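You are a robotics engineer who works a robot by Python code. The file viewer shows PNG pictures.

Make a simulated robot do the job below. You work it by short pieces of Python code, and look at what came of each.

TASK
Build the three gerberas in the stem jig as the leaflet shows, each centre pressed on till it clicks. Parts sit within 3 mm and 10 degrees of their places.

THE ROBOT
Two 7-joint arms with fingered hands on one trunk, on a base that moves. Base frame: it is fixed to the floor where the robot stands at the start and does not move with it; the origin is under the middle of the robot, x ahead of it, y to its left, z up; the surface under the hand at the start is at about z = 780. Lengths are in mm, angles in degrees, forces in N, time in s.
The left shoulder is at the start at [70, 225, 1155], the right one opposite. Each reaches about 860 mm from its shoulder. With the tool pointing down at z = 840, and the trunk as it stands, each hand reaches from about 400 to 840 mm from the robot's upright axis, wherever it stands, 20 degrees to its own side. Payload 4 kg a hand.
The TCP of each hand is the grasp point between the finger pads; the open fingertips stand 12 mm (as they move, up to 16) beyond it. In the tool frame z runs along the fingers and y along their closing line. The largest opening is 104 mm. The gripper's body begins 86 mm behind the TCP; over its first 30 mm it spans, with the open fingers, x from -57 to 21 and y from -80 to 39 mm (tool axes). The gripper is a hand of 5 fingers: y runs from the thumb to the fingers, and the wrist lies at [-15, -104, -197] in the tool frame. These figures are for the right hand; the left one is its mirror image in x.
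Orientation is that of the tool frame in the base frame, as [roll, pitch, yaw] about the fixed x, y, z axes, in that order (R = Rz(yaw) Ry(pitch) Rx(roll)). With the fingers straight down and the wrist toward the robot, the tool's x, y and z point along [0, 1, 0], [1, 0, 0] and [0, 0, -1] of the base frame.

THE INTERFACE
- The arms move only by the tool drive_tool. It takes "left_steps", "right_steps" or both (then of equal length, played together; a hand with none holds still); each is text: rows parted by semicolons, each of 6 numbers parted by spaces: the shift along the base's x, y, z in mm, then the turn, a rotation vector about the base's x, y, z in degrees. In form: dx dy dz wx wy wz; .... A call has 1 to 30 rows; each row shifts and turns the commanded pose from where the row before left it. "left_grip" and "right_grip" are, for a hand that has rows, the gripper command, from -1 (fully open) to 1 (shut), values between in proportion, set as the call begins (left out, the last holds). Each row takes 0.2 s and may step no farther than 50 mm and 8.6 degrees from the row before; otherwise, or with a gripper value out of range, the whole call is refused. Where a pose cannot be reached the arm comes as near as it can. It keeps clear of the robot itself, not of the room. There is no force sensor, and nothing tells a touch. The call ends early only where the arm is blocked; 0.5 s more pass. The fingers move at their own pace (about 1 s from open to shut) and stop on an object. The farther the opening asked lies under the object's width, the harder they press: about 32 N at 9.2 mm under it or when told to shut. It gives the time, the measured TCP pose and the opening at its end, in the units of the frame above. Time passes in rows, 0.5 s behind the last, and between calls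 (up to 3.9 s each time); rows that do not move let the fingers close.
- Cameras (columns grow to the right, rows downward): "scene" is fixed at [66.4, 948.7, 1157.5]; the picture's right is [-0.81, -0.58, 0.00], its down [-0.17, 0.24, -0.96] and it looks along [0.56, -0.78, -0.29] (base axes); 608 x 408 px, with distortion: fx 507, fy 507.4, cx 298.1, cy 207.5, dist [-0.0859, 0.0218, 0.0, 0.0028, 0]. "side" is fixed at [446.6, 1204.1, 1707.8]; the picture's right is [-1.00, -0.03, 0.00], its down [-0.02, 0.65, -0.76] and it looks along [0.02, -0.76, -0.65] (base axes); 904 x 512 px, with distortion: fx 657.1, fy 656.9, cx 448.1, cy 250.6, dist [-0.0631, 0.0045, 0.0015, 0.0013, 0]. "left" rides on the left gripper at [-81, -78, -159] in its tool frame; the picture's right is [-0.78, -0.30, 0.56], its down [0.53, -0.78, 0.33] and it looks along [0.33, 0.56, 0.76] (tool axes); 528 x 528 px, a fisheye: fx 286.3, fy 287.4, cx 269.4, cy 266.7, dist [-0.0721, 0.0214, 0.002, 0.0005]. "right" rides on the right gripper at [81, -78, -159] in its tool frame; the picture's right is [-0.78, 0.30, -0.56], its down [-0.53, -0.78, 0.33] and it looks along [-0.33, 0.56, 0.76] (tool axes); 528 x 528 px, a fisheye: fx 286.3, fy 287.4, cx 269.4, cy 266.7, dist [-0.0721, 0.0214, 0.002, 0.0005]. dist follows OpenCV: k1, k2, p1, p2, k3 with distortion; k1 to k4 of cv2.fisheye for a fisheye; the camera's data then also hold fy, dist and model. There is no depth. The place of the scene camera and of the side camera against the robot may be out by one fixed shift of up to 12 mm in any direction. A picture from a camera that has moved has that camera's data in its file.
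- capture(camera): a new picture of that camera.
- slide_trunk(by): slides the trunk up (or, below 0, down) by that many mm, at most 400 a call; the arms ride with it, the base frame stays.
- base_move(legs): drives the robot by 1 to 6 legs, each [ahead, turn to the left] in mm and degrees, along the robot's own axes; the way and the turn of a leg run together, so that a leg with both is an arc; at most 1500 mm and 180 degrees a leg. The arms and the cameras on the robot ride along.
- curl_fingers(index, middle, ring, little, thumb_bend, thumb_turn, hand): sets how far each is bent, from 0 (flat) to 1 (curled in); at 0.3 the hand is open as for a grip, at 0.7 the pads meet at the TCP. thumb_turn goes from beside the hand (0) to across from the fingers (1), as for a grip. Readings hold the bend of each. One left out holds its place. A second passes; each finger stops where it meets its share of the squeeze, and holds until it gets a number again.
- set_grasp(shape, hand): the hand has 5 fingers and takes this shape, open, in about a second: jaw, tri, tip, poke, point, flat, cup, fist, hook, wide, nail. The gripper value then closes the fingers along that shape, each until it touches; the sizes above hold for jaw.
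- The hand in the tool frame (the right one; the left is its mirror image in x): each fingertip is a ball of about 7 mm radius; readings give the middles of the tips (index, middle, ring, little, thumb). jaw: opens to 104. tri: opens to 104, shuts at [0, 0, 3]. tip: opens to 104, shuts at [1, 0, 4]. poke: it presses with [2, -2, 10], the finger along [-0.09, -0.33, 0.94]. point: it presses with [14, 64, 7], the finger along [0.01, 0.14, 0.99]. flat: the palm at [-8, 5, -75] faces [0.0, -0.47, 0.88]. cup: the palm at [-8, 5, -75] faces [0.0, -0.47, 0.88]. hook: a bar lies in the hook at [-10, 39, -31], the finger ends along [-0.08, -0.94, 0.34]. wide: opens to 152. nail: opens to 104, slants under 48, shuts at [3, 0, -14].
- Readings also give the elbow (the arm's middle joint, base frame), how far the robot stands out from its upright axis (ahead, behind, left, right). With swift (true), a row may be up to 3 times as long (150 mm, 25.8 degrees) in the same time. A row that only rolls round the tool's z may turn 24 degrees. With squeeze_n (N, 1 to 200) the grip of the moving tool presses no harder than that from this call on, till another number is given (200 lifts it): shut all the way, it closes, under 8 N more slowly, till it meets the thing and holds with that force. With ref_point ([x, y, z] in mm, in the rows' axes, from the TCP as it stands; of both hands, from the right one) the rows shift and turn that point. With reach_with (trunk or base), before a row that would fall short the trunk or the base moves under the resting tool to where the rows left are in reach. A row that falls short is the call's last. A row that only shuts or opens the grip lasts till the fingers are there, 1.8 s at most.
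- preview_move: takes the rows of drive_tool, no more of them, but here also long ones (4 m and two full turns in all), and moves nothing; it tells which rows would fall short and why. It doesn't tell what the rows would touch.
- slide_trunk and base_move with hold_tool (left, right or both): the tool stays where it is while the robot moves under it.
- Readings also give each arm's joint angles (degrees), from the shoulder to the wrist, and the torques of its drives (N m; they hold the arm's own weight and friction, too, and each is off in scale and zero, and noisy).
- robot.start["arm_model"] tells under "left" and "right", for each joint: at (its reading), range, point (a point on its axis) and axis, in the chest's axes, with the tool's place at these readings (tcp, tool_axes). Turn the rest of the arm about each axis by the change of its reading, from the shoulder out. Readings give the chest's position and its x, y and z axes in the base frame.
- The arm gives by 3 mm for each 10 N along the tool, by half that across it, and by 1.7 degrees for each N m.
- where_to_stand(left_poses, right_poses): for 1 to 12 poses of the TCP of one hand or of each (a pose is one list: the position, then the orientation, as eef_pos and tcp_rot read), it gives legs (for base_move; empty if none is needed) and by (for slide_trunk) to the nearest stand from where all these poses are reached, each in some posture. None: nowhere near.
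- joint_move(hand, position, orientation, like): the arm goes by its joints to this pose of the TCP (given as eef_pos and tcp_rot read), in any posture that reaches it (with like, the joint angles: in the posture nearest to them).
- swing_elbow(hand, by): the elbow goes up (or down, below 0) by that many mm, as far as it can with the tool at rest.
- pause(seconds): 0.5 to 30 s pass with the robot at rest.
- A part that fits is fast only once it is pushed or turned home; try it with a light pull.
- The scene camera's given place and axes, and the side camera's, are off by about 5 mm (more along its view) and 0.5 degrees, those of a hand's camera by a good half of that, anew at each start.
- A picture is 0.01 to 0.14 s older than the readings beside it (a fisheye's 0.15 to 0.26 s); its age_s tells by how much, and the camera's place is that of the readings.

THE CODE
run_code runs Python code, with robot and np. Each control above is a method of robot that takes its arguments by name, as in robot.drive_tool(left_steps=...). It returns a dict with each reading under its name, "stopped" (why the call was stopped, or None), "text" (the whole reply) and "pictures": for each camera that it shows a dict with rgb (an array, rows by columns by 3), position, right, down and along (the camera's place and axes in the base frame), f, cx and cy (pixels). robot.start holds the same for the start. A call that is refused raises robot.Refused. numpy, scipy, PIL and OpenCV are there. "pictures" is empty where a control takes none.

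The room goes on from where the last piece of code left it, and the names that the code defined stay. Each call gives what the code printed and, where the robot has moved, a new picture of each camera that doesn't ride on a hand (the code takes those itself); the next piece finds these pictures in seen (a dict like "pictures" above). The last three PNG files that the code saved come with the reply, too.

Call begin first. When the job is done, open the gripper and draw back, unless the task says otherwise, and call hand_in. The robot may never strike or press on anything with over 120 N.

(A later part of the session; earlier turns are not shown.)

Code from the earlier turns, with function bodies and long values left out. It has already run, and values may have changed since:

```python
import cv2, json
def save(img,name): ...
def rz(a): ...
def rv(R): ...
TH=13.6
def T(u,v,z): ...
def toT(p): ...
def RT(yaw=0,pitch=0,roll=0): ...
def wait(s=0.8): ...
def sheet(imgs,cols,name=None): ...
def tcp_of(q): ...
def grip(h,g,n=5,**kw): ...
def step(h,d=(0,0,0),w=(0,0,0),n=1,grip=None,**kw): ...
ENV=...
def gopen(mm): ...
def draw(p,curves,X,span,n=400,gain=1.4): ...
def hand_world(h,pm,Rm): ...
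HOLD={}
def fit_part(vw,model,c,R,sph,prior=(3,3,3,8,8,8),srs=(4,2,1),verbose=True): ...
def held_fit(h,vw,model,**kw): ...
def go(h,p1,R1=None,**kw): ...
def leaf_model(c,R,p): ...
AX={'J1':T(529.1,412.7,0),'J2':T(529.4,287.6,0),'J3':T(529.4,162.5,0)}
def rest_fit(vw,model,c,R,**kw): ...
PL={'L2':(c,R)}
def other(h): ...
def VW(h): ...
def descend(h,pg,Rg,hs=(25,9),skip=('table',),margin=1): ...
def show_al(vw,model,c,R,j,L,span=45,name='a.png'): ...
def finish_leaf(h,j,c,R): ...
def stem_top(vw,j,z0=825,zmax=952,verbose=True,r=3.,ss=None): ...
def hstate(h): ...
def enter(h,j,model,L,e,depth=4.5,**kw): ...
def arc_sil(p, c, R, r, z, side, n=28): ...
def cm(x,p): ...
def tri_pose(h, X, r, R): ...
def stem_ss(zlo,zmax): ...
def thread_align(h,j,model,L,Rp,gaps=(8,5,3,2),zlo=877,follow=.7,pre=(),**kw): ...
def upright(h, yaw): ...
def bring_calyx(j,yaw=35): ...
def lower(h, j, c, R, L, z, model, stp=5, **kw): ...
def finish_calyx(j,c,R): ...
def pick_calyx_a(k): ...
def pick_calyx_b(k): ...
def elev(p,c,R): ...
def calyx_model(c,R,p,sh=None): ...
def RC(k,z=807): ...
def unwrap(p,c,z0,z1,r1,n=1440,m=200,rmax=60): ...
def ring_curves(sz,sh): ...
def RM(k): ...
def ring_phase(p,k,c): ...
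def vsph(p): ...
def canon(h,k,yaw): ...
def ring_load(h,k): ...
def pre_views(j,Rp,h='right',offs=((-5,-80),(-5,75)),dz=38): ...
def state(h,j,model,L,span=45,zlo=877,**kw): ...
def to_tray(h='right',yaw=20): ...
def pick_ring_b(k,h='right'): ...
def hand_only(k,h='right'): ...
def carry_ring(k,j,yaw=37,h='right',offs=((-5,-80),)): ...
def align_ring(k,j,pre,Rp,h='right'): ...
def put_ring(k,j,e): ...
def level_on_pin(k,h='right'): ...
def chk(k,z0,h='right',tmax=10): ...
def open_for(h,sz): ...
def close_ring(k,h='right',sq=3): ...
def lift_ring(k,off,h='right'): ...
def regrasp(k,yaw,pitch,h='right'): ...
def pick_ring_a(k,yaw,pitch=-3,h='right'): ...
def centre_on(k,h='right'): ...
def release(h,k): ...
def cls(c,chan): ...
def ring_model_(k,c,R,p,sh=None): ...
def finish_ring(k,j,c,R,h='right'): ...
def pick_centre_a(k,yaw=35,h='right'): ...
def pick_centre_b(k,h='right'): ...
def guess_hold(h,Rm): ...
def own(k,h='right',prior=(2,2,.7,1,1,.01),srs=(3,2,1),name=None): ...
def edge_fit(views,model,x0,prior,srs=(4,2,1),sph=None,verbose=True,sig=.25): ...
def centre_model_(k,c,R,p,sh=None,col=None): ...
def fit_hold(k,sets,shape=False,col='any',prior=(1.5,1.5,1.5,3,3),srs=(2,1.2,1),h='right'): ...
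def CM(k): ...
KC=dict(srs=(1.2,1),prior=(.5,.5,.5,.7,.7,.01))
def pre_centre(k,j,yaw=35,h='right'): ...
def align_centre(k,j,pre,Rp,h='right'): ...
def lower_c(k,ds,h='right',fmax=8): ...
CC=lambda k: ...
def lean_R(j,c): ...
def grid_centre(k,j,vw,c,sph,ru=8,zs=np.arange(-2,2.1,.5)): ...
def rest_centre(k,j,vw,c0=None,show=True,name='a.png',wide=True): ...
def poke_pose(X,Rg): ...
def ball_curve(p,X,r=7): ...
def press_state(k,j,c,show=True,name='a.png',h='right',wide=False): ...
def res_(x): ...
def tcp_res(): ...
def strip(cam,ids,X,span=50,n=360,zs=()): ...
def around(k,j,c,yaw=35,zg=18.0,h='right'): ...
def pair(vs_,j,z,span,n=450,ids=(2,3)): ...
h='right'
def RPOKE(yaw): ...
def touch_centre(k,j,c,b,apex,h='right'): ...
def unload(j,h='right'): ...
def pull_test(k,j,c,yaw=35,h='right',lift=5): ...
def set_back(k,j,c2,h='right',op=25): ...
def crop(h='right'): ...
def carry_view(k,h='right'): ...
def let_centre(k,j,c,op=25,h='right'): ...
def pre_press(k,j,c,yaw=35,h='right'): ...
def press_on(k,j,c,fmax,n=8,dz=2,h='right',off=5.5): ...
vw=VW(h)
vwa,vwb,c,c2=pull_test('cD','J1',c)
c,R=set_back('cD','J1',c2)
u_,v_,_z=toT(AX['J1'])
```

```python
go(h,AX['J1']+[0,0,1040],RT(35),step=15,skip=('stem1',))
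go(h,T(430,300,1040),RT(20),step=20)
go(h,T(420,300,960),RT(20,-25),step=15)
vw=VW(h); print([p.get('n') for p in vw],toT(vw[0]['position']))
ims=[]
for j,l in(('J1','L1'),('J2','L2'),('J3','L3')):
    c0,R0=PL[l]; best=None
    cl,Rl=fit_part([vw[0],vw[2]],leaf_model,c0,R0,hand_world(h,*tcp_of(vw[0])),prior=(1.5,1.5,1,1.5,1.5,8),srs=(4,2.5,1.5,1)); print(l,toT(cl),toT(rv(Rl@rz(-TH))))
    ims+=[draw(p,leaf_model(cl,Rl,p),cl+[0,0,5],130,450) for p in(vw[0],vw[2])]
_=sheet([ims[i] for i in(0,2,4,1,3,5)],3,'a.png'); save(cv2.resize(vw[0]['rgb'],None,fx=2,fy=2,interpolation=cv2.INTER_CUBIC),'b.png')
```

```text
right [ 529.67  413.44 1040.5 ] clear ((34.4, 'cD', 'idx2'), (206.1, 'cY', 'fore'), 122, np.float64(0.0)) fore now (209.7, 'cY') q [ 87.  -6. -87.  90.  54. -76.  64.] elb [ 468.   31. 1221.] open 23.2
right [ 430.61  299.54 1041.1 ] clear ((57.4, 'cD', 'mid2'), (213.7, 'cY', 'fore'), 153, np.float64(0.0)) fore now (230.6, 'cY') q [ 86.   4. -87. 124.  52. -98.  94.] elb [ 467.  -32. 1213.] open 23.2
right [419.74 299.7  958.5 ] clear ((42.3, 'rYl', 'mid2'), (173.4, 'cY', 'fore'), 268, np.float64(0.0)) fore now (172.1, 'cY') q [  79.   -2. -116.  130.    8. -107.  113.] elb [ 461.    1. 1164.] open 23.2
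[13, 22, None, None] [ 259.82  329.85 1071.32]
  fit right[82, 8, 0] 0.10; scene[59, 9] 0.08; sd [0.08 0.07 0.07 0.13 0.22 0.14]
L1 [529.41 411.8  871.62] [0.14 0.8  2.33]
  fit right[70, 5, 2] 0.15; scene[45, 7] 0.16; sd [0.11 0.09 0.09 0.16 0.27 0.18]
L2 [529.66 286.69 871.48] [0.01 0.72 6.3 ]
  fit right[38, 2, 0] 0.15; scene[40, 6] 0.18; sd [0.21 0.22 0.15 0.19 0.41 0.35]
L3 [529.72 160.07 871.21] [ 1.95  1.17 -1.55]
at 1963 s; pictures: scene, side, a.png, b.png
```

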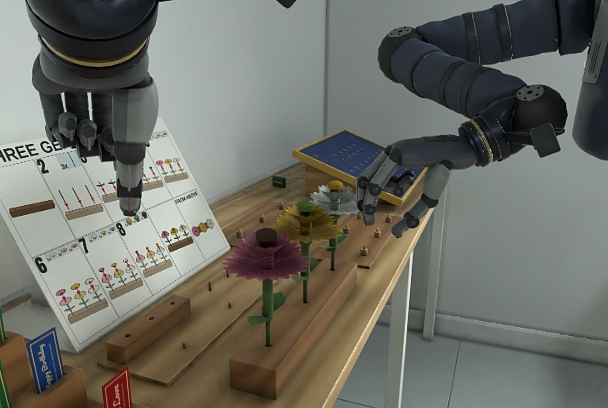

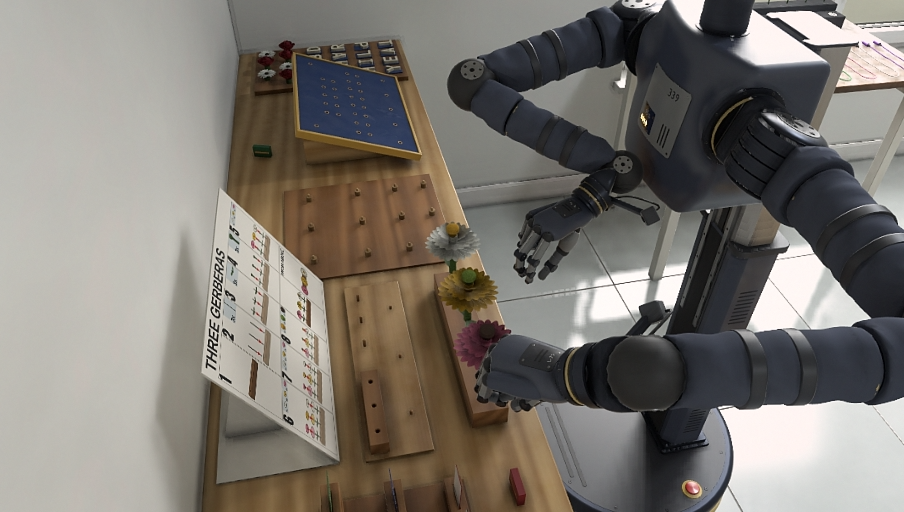

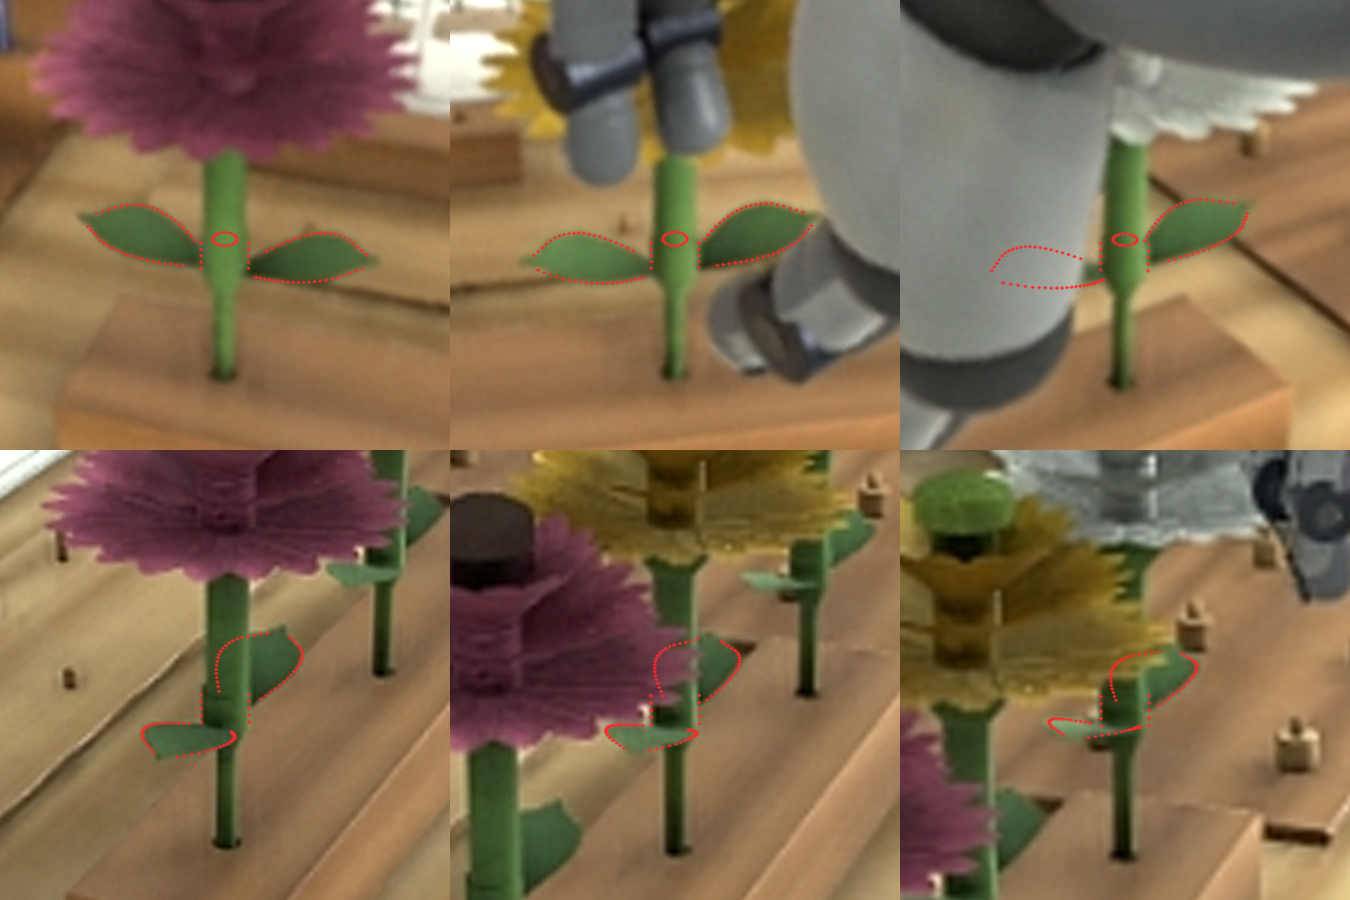

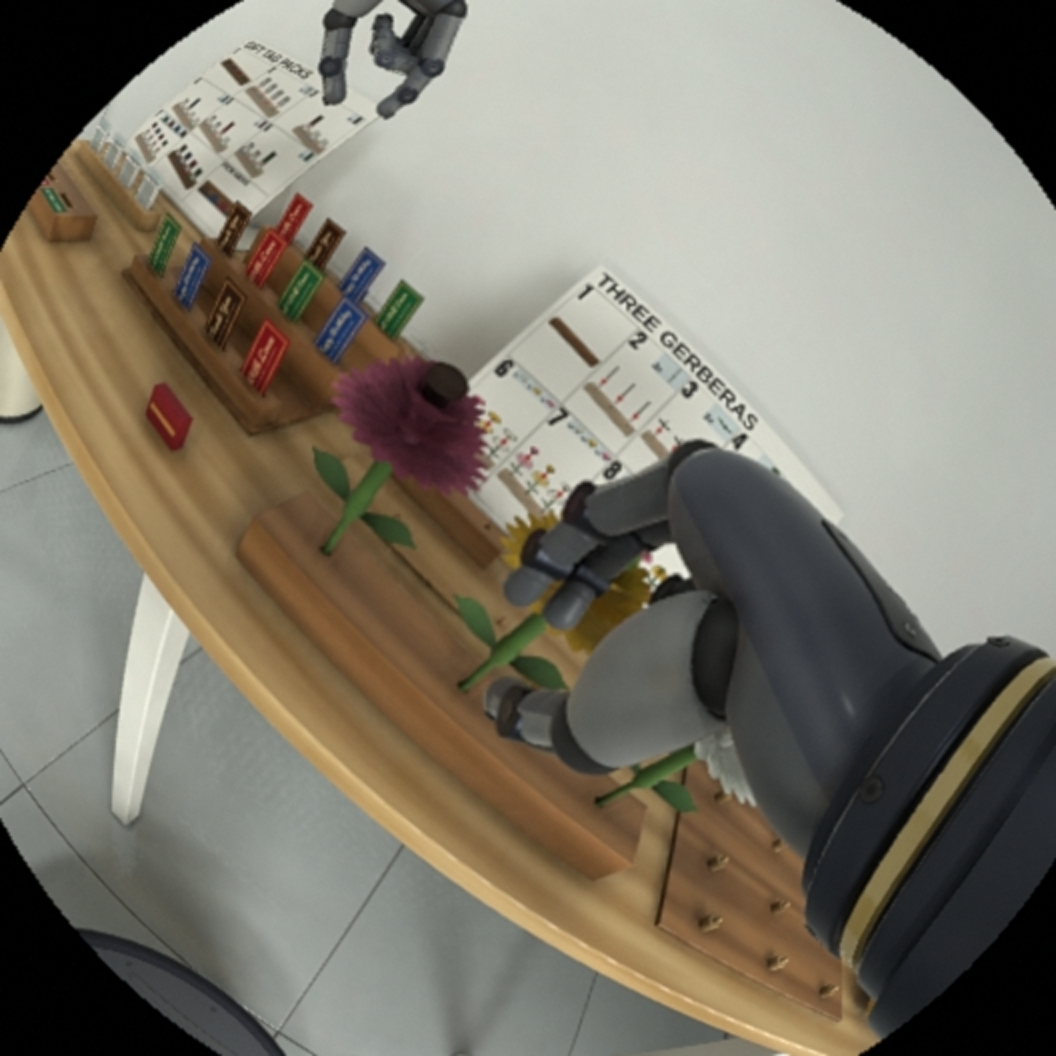

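```python
go(h,T(430,300,1040),RT(20),step=15)
def straighten(k,j,turn=0,yaw=35,h='right',bias=(0,0)):
    st='stem'+j[1]; go(h,AX[j]+[0,0,1035],RT(yaw),step=18,skip=(st,))
    grip(h,gopen(26),n=6,squeeze_n=8); Rg=RT(yaw)
    go(h,AX[j]+[0,0,995],Rg,step=10,margin=4,skip=(st,k)); vw=VW(h); c,R=rest_centre(k,j,vw,show=False)
    vw,c,R=around(k,j,c,yaw,zg=19.6)
    grip(h,1,n=10,squeeze_n=4); wait(.6)
    vw=VW(h); c,R=rest_centre(k,j,vw,c0=c,show=False); pm,Rm=tcp_of(vw[0]); HOLD[h]=(Rm.T@(c-pm),Rm.T@R); print(HOLD[h][0])
    step(h,(AX[j]-c)*[1,1,0]+[0,0,2.5],n=4)
    if turn: step(h,w=[0,0,turn],n=5)
    wait(.6); vw=VW(h); pm,Rm,c2,R=held_fit(h,vw,CM(k),**KC)
    return set_back(k,j,c2-T(bias[0],bias[1],0))
c,R=straighten('cY','J3',bias=(.4,1.0))
```

```text
right [ 428.55  299.53 1040.6 ] clear ((46.2, 'rYm', 'mid2'), (196.9, 'cY', 'fore'), 244, np.float64(0.0)) fore now (226.2, 'cY') q [  84.    4.  -86.  124.   50. -100.   94.] elb [ 468.  -27. 1206.] open 23.2
right [ 529.66  162.51 1034.8 ] clear ((52.7, 'cY', 'mid2'), (233.6, 'cY', 'fore'), 270, np.float64(0.0)) fore now (233.9, 'cY') q [ 84.  38. -84. 124.  58. -72.  54.] elb [ 406. -216. 1209.] open 23.2
right open 23.7 bend [0.6, 0.6, 0.95, 0.96, 0.61, 1.0] tips [[8.9, 20.1, 4.2], [-9.8, 20.3, 4.1], [-25.4, -7.3, -56.2], [-37.2, -8.4, -62.4], [-0.1, -21.1, 3.4]]
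right [530.3  161.33 996.1 ] clear ((25.0, 'rWs', 'idx2'), (196.2, 'cY', 'fore'), 371, np.float64(0.0)) fore now (196.8, 'cY') q [ 79.  39. -86. 124.  52. -69.  55.] elb [ 404. -217. 1190.] open 23.7
  grid [530.29 157.66 949.3 ]
  fit right[14, 4, 6] 0.19; left[13, 8, 9, 8] 0.38; scene[18, 8, 7, 10] 0.15; side[9, 8, 6, 8] 0.22; sd [0.07 0.07 0.09]
  centre cY [530.03 158.35 949.96] off axis [ 0.63 -4.15]
  above [-0.12  0.48  7.26]
  fit right[13, 6, 4, 6] 0.39; left[7, 1, 7, 7] 0.38; scene[15, 4, 8, 6] 0.49; side[10, 4, 3, 2] 0.36; sd [0.11 0.08 0.13]
  centre cY [530.31 158.62 950.59] off axis [ 0.91 -3.88]
  force [ 1.11  1.45 -0.94] in tool [-0.85  0.43 19.37]
right open 16.3 bend [0.64, 0.64, 0.98, 0.99, 0.64, 1.0] tips [[7.5, 14.7, 3.9], [-9.7, 14.6, 3.9], [-23.5, -5.3, -59.5], [-37.4, -7.1, -65.8], [0.5, -17.0, 3.8]]
  grid [528.97 159.46 949.59]
  fit right[15, 4, 3, 8] 0.22; left[12, 4, 10, 7] 0.43; scene[15, 4, 8, 10] 0.21; side[10, 4, 3, 5] 0.23; sd [0.07 0.07 0.1 ]
  centre cY [528.98 159.21 949.79] off axis [-0.42 -3.29]
[ 0.46 -0.26 20.28]
  fit right[15, 4, 3] 0.13; left[12, 4, 10, 6] 0.54; scene[14, 4, 9, 10] 0.16; side[10, 4, 3, 5] 0.22; sd [0.13 0.14 0.1  0.6  0.6  0.01]
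  part [529.65 161.54 951.31] rot [ 0.97 -0.14  0.05] in tool [ 0.41 -0.31 20.54]
  fit right[14, 4, 3] 0.34; left[14, 4, 10, 5] 0.59; scene[14, 4, 10, 10] 0.16; side[10, 4, 3, 5] 0.20; sd [0.13 0.15 0.1  0.61 0.6  0.01]
  part [529.66 163.55 949.89] rot [ 0.6  -0.44  0.02] in tool [ 0.31 -0.36 20.42]
[ 1.18  1.11 -1.11]
right open 24.1 bend [0.61, 0.6, 0.95, 0.96, 0.61, 1.0] tips [[9.0, 19.7, 3.9], [-9.3, 19.8, 4.1], [-25.5, -7.5, -56.3], [-35.9, -8.9, -62.1], [0.6, -19.4, 3.3]]
  grid [529.07 161.12 949.39]
  fit right[17, 4, 3] 0.20; left[12, 5, 9, 8] 0.44; scene[18, 6, 10, 10] 0.20; side[12, 4, 3, 4] 0.26; sd [0.07 0.05 0.09]
  centre cY [529.37 161.51 949.9 ] off axis [-0.03 -0.99]
[-1.17 -1.76 20.46]
  grid [529.37 161.51 949.4 ]
  fit right[18, 4, 3] 0.12; left[11, 4, 9, 8] 0.49; scene[16, 5, 10, 10] 0.24; side[12, 4, 3, 5] 0.09; sd [0.07 0.06 0.09]
  centre cY [529.05 161.6  950.05] off axis [-0.35 -0.9 ]
  grid [529.53 161.48 949.05]
  fit right[17, 4, 5] 0.20; left[10, 6, 10, 9] 0.61; scene[17, 8, 10, 10] 0.17; side[10, 4, 3, 8] 0.26; sd [0.07 0.05 0.1 ]
  centre cY [529.37 161.65 949.86] off axis [-0.03 -0.85]
  grid [529.37 161.65 949.36]
  fit right[14, 8, 6] 0.15; left[12, 8, 10, 8] 0.51; scene[18, 8, 10, 10] 0.15; side[17, 8, 6, 8] 0.21; sd [0.06 0.06 0.09]
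  centre cY [529.31 161.58 949.98] off axis [-0.09 -0.92]
at 1996 s; pictures: scene, side, a.png, b.png
```

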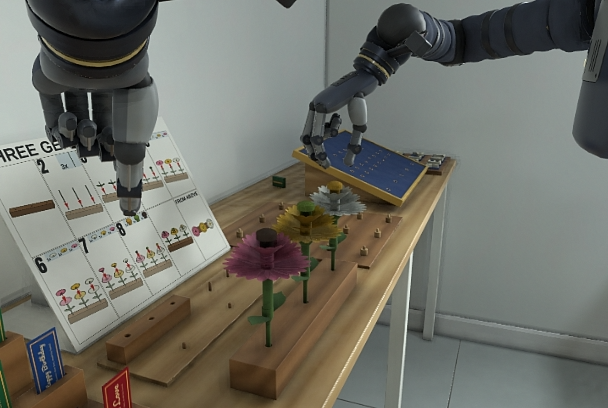

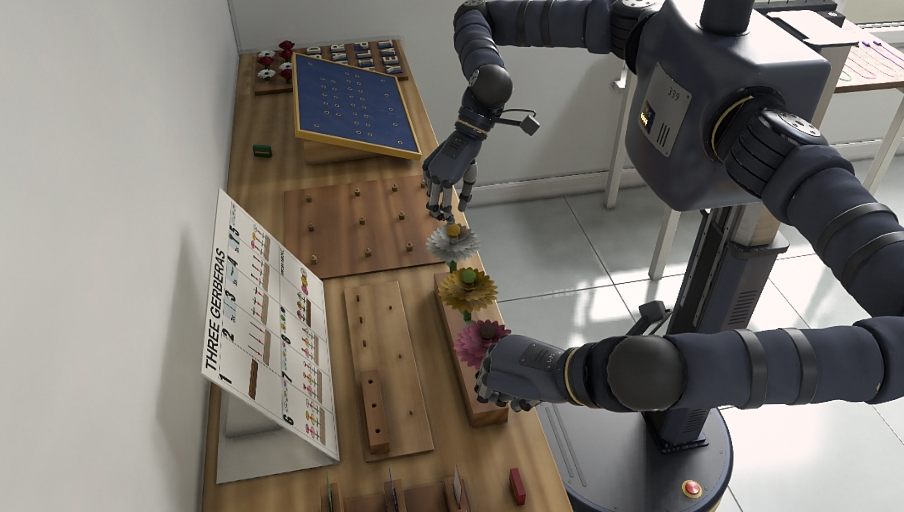

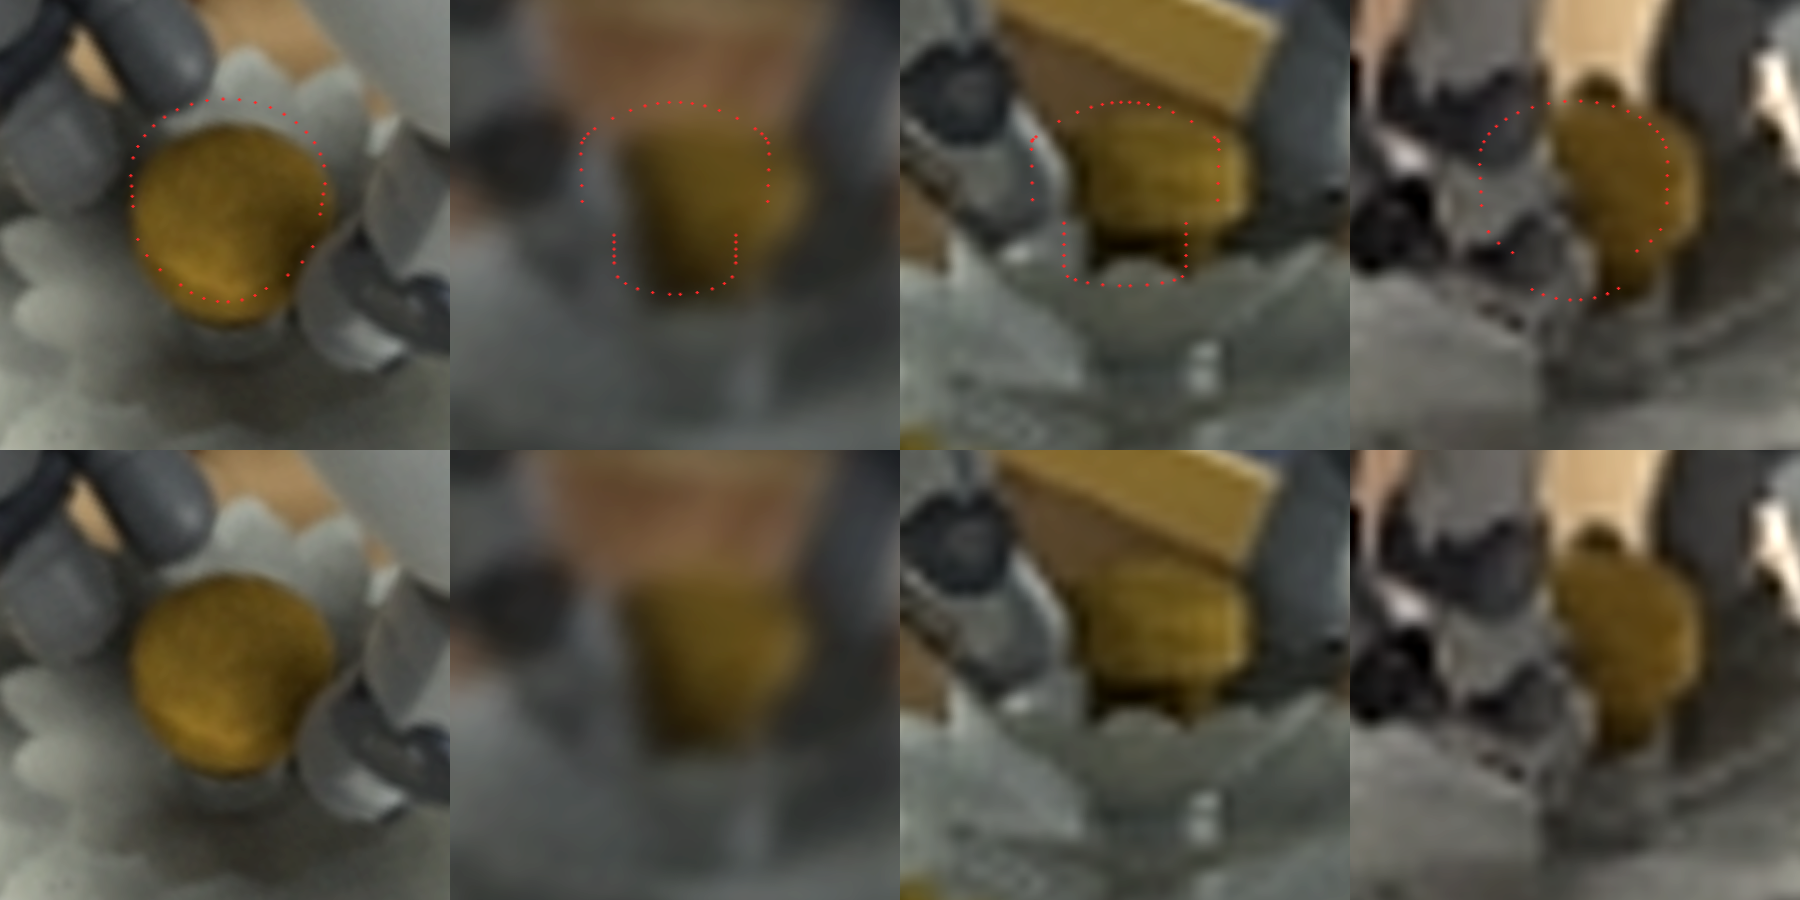

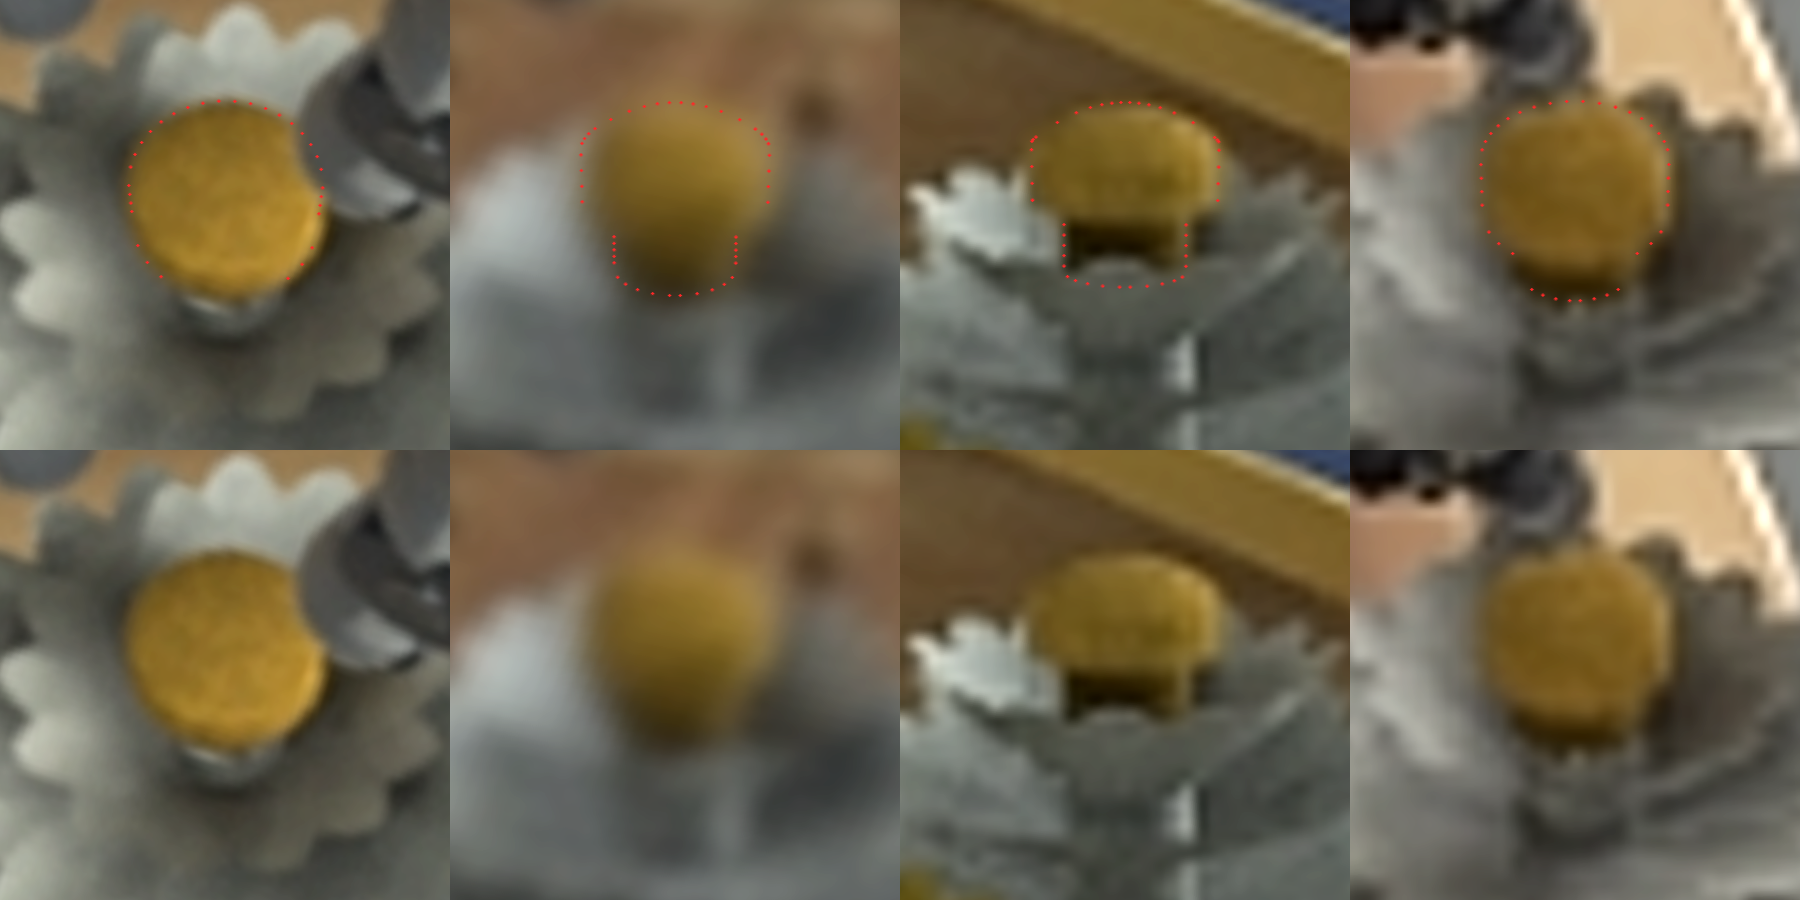

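```python
go(h,AX['J3']+[0,0,1035],RT(35),step=15,skip=('stem3',))
c,R=straighten('cG','J2',turn=-5.5,bias=(.3,.6))
```

```text
right [ 528.62  162.45 1035.5 ] clear ((33.0, 'cY', 'idx2'), (233.6, 'cY', 'fore'), 370, np.float64(0.0)) fore now (233.7, 'cY') q [ 82.  38. -83. 125.  58. -72.  53.] elb [ 408. -217. 1207.] open 24.1
right [ 530.11  288.13 1034.5 ] clear ((52.3, 'cG', 'idx2'), (215.1, 'cY', 'fore'), 246, np.float64(0.0)) fore now (214.8, 'cY') q [ 84.  15. -85. 112.  53. -77.  62.] elb [ 459.  -93. 1202.] open 24.1
right open 24.9 bend [0.6, 0.6, 0.95, 0.96, 0.61, 1.0] tips [[8.7, 20.1, 4.1], [-9.3, 19.8, 4.1], [-25.5, -7.5, -56.3], [-35.9, -8.9, -62.1], [-0.3, -21.0, 3.0]]
right [528.84 289.26 994.6 ] clear ((25.0, 'rYs', 'idx2'), (181.6, 'cY', 'fore'), 247, np.float64(0.0)) fore now (182.0, 'cY') q [ 81.  16. -88. 111.  48. -74.  64.] elb [ 458.  -95. 1181.] open 24.9
  grid [529.28 287.11 950.3 ]
  fit right[15, 4, 6] 0.22; left[17, 8, 6, 8] 0.29; scene[18, 8, 10, 10] 0.18; side[9, 8, 6, 8] 0.29; sd [0.07 0.07 0.09]
  centre cG [529.67 287.06 949.8 ] off axis [ 0.27 -0.54]
  above [ 0.16 -0.91  6.62]
  fit right[18, 8, 4, 8] 0.38; left[17, 8, 5, 4] 0.36; scene[18, 8, 10, 10] 0.21; side[12, 4, 3, 3] 0.35; sd [0.08 0.06 0.09]
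  centre cG [528.59 286.34 949.67] off axis [-0.81 -1.26]
  force [ 0.36 -0.66  0.51] in tool [-0.18 -0.74 20.09]
right open 14.7 bend [0.64, 0.64, 0.99, 1.0, 0.64, 1.0] tips [[9.7, 14.2, 3.4], [-8.3, 15.0, 3.9], [-24.8, -5.9, -62.0], [-36.1, -6.9, -67.2], [0.8, -16.6, 2.6]]
  grid [528.47 285.85 949.17]
  fit right[15, 3, 3] 0.23; left[10, 4, 3, 6] 0.28; scene[14, 4, 9, 10] 0.17; side[9, 4, 3, 3] 0.40; sd [0.09 0.09 0.1 ]
  centre cG [528.76 285.95 949.35] off axis [-0.64 -1.65]
[-0.69 -0.8  20.52]
  fit right[15, 2, 3] 0.23; left[10, 4, 3, 7] 0.29; scene[11, 3, 8, 10] 0.23; side[7, 4, 3, 4] 0.26; sd [0.13 0.15 0.11 0.62 0.58 0.01]
  part [529.57 288.02 951.47] rot [ 0.84 -0.36 -5.53] in tool [-0.58 -0.89 19.9 ]
  fit right[15, 3, 3] 0.25; left[10, 3, 3, 8] 0.32; scene[12, 4, 8, 10] 0.36; side[7, 4, 3, 4] 0.24; sd [0.13 0.15 0.11 0.61 0.58 0.01]
  part [529.51 287.98 949.93] rot [ 0.97  0.1  -5.55] in tool [-0.6  -0.86 20.41]
[ 0.27 -0.68 -0.16]
right open 22.3 bend [0.6, 0.6, 0.95, 0.96, 0.61, 1.0] tips [[8.4, 19.6, 3.9], [-9.4, 19.4, 4.4], [-25.7, -6.7, -55.6], [-36.0, -8.0, -61.3], [0.3, -20.9, 3.0]]
  grid [529.4  287.49 949.43]
  fit right[18, 7, 3] 0.23; left[17, 8, 6, 5] 0.24; scene[18, 8, 8, 10] 0.24; side[12, 4, 3, 5] 0.19; sd [0.07 0.07 0.09]
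  centre cG [529.5  287.6  949.93] off axis [ 0.1 -0. ]
[-0.87 -0.91 20.56]
  grid [530.37 284.81 949.43]
  fit right[18, 6, 3] 0.23; left[17, 8, 6, 8] 0.28; scene[18, 8, 9, 10] 0.19; side[10, 4, 3, 3] 0.17; sd [0.07 0.07 0.09]
  centre cG [530.49 285.51 949.64] off axis [ 1.09 -2.09]
  grid [532.32 284.56 949.64]
  fit right[18, 4, 3] 0.27; left[13, 5, 5, 6] 0.22; scene[18, 8, 8, 10] 0.14; side[10, 4, 3, 8] 0.36; sd [0.08 0.08 0.09]
  centre cG [532.53 284.74 949.83] off axis [ 3.13 -2.86]
  grid [532.05 284.85 949.83]
  fit right[15, 5, 6] 0.16; left[16, 8, 6, 8] 0.27; scene[18, 8, 7, 10] 0.11; side[12, 7, 6, 8] 0.16; sd [0.07 0.07 0.09]
  centre cG [532.37 285.19 949.83] off axis [ 2.97 -2.41]
at 2029 s; pictures: scene, side, a.png, b.png
```

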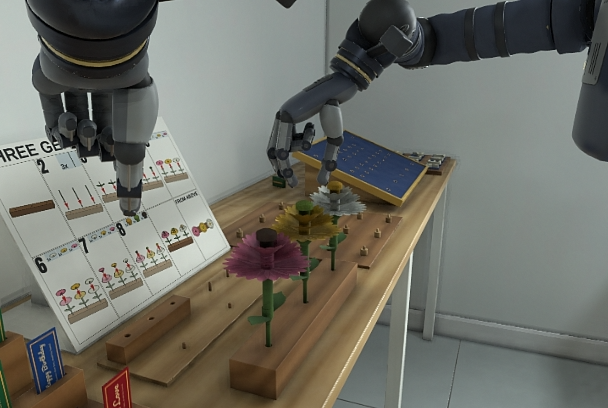

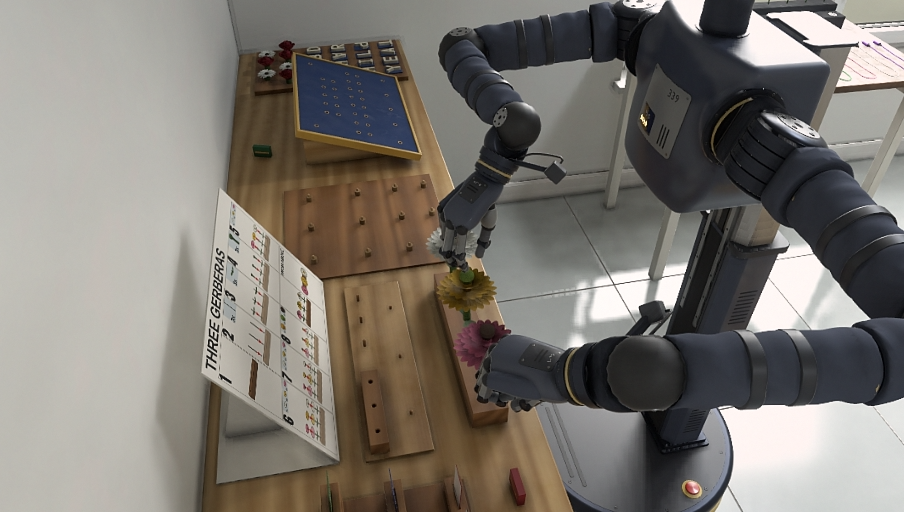

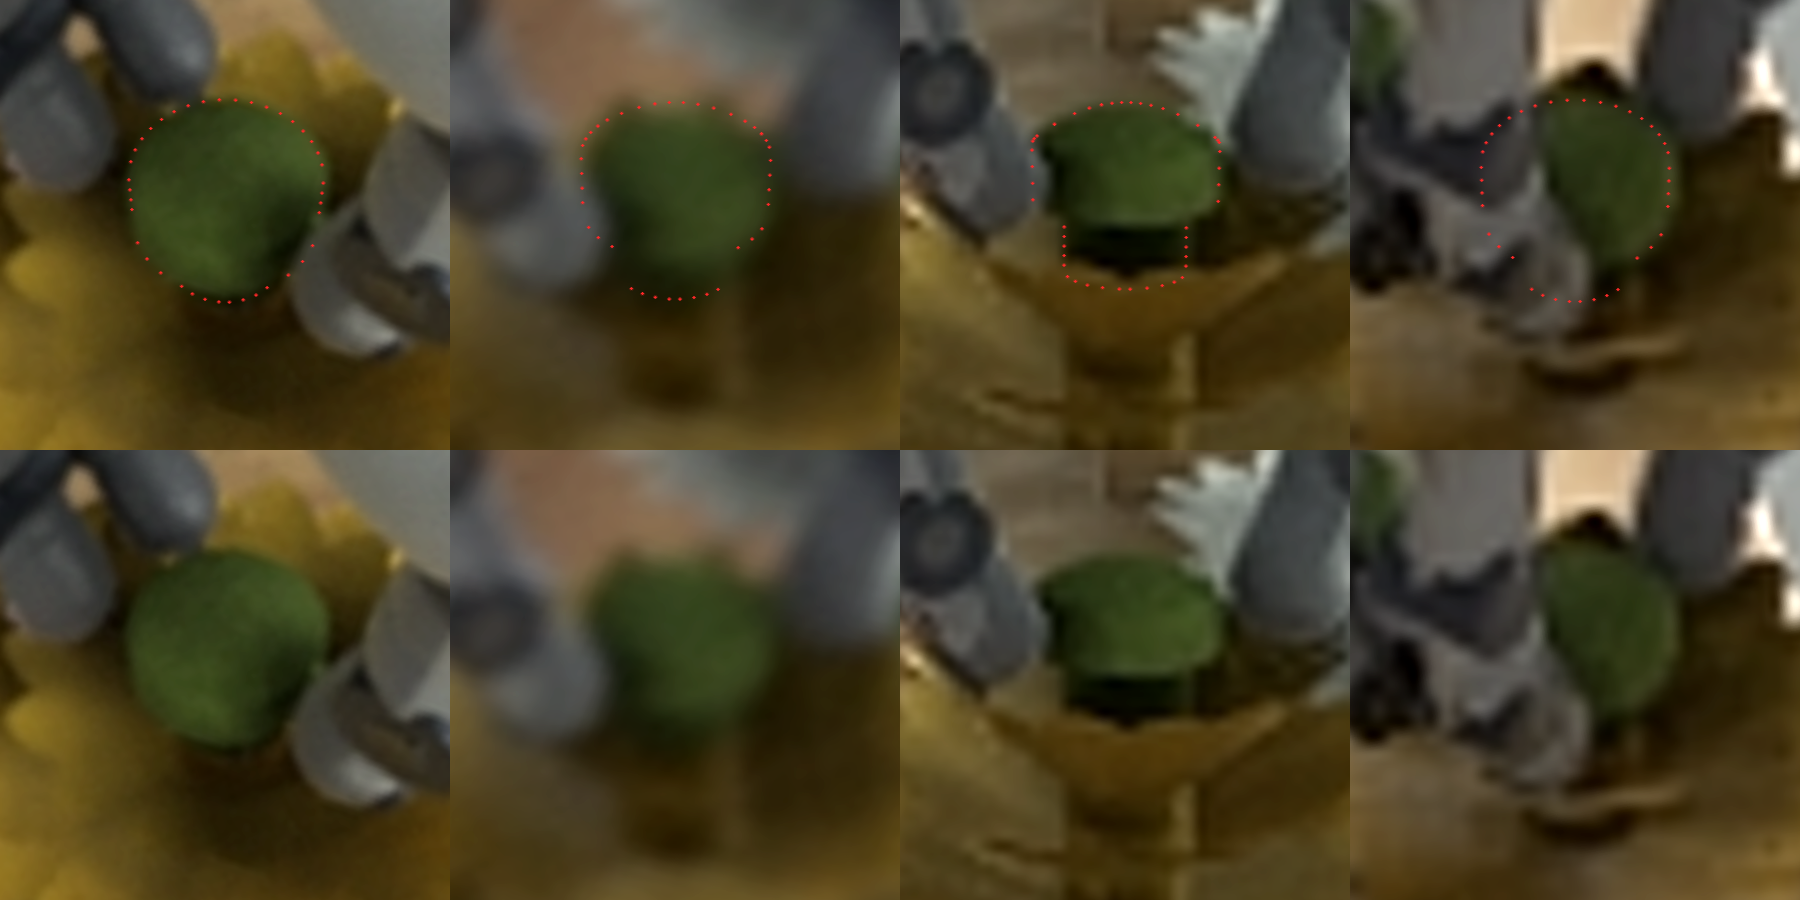

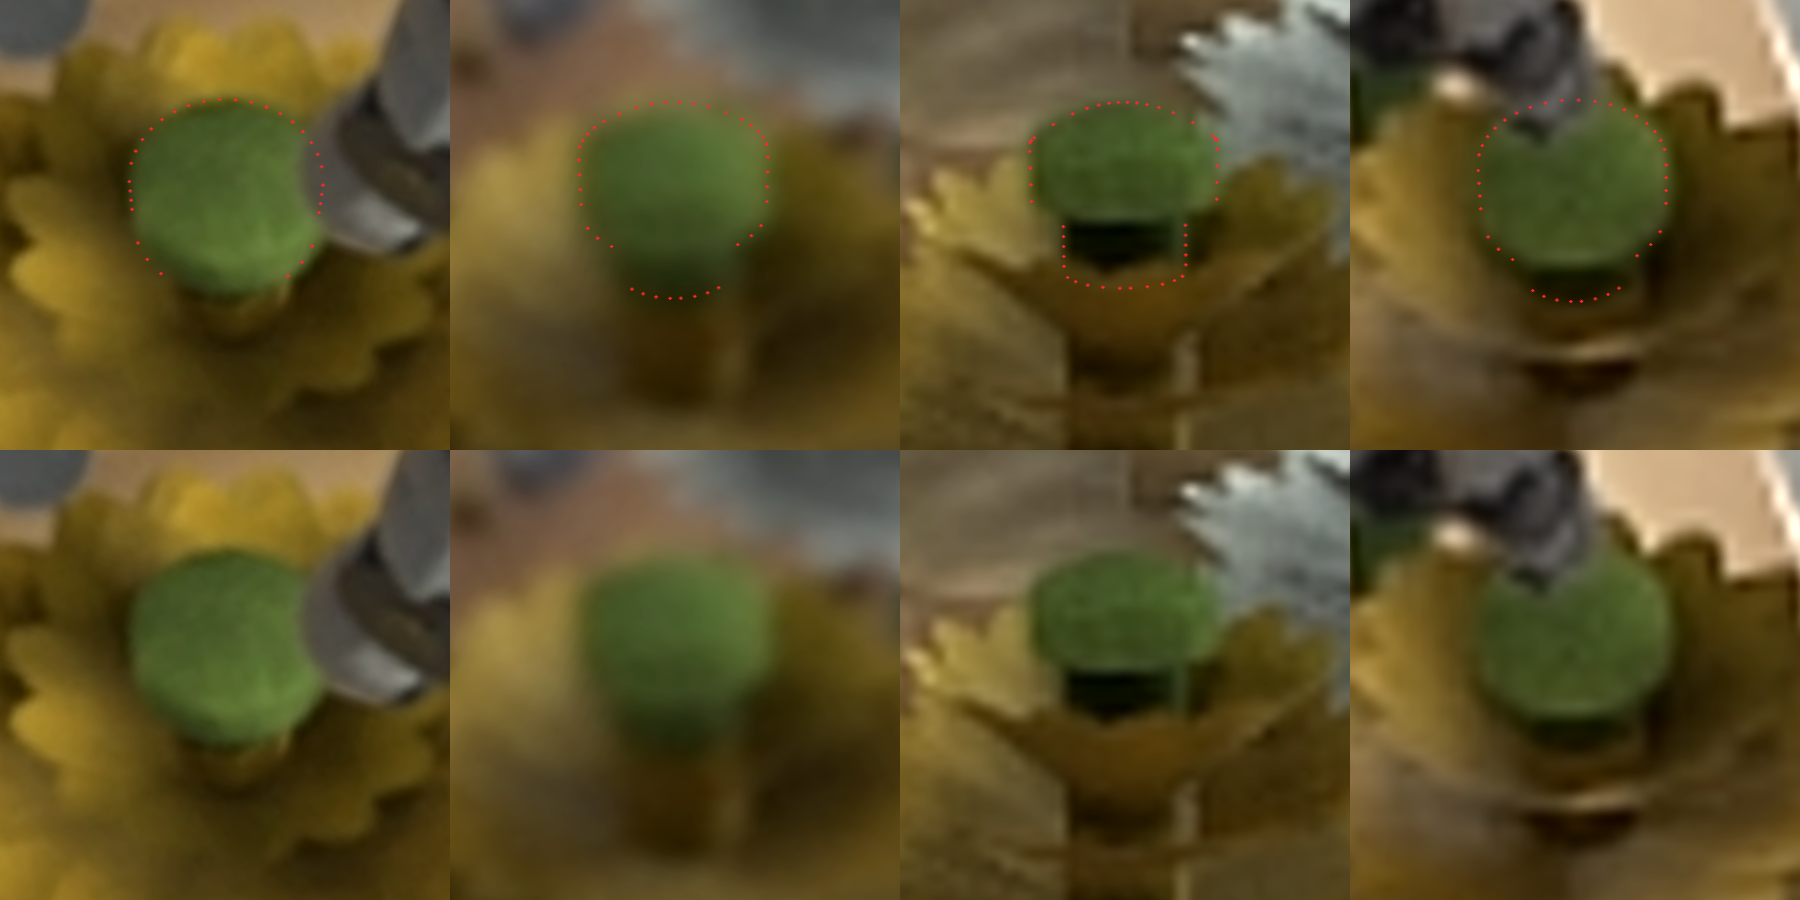

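```python
go(h,AX['J2']+[0,0,1035],RT(35),step=15,skip=('stem2',))
c,R=straighten('cG','J2',bias=(-.4,.6))
```

```text
right [ 529.86  286.23 1035.8 ] clear ((32.8, 'cG', 'mid2'), (214.9, 'cY', 'fore'), 246, np.float64(0.0)) fore now (215.5, 'cY') q [ 84.  16. -84. 112.  54. -78.  62.] elb [ 458.  -95. 1202.] open 22.3
right [ 527.81  287.55 1034.6 ] clear ((52.8, 'cG', 'mid2'), (214.6, 'cY', 'fore'), 246, np.float64(0.0)) fore now (215.1, 'cY') q [ 84.  15. -84. 112.  53. -78.  62.] elb [ 463.  -95. 1201.] open 22.3
right open 22.6 bend [0.6, 0.59, 0.95, 0.96, 0.61, 1.0] tips [[8.4, 19.6, 3.9], [-9.0, 19.8, 5.4], [-25.7, -6.7, -55.6], [-36.0, -8.0, -61.3], [0.3, -20.9, 3.0]]
right [529.99 285.89 994.  ] clear ((25.0, 'rYs', 'idx2'), (181.2, 'cY', 'fore'), 247, np.float64(0.0)) fore now (181.7, 'cY') q [ 80.  16. -88. 111.  49. -74.  63.] elb [ 458.  -98. 1180.] open 22.6
  grid [532.33 284.83 950.3 ]
  fit right[16, 4, 6] 0.34; left[16, 8, 6, 6] 0.23; scene[18, 8, 8, 10] 0.13; side[9, 8, 6, 8] 0.20; sd [0.07 0.07 0.09]
  centre cG [532.4  285.12 949.92] off axis [ 3.   -2.48]
  above [-0.59  0.63  6.72]
  fit right[17, 6, 4, 8] 0.44; left[17, 8, 6, 7] 0.25; scene[18, 8, 9, 10] 0.16; side[11, 4, 3, 3] 0.20; sd [0.07 0.07 0.09]
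  centre cG [531.02 284.59 949.71] off axis [ 1.62 -3.01]
  force [ 0.82  0.54 -0.56] in tool [ 0.1  -1.24 20.08]
right open 14.4 bend [0.63, 0.64, 0.99, 1.0, 0.64, 1.0] tips [[9.3, 15.2, 3.7], [-9.0, 15.6, 4.5], [-25.7, -5.9, -60.6], [-35.5, -7.5, -67.3], [-1.6, -16.9, 2.2]]
  grid [530.28 285.8  949.71]
  fit right[15, 4, 3, 8] 0.30; left[12, 4, 3, 6] 0.29; scene[15, 4, 6, 10] 0.09; side[10, 4, 3, 4] 0.44; sd [0.08 0.07 0.09]
  centre cG [530.92 285.38 949.5 ] off axis [ 1.52 -2.22]
[ 0.75 -0.93 20.34]
  fit right[16, 3, 3] 0.35; left[13, 4, 4, 8] 0.23; scene[14, 4, 7, 10] 0.26; side[10, 4, 3, 4] 0.28; sd [0.13 0.16 0.11 0.59 0.58 0.01]
  part [529.39 287.12 951.71] rot [ 0.9  -0.07  0.04] in tool [ 1.13 -0.71 20.38]
  fit right[16, 4, 3] 0.26; left[12, 4, 3, 8] 0.19; scene[15, 4, 10, 10] 0.21; side[11, 4, 3, 4] 0.32; sd [0.12 0.15 0.1  0.59 0.57 0.01]
  part [529.28 288.84 949.41] rot [ 1.1  -0.31  0.04] in tool [ 1.22 -0.71 19.83]
[ 0.54  0.9  -0.05]
right open 24.0 bend [0.61, 0.6, 0.95, 0.96, 0.62, 1.0] tips [[8.7, 19.2, 3.6], [-8.9, 20.3, 3.6], [-25.4, -7.2, -54.6], [-36.2, -8.1, -61.9], [0.7, -21.9, 2.8]]
  grid [529.66 286.17 949.41]
  fit right[18, 5, 3] 0.23; left[18, 7, 5, 3] 0.27; scene[18, 8, 10, 10] 0.14; side[10, 4, 3, 4] 0.17; sd [0.07 0.06 0.08]
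  centre cG [530.15 286.6  949.56] off axis [ 0.75 -1.  ]
[-1.23 -1.35 19.65]
  grid [529.06 286.35 949.56]
  fit right[18, 6, 4] 0.28; left[18, 6, 5, 5] 0.32; scene[18, 7, 10, 9] 0.16; side[11, 4, 3, 4] 0.28; sd [0.07 0.07 0.09]
  centre cG [529.44 286.42 949.69] off axis [ 0.04 -1.18]
  grid [529.44 286.42 950.19]
  fit right[18, 4, 4] 0.38; left[15, 5, 6, 8] 0.21; scene[18, 8, 10, 10] 0.19; side[10, 4, 3, 8] 0.29; sd [0.09 0.08 0.09]
  centre cG [529.8  286.39 949.66] off axis [ 0.4  -1.21]
  grid [529.31 286.51 949.66]
  fit right[14, 7, 6] 0.20; left[17, 8, 5, 5] 0.29; scene[18, 8, 10, 9] 0.18; side[13, 6, 6, 8] 0.20; sd [0.07 0.07 0.09]
  centre cG [529.58 286.75 949.98] off axis [ 0.18 -0.85]
at 2060 s; pictures: scene, side, a.png, b.png
```

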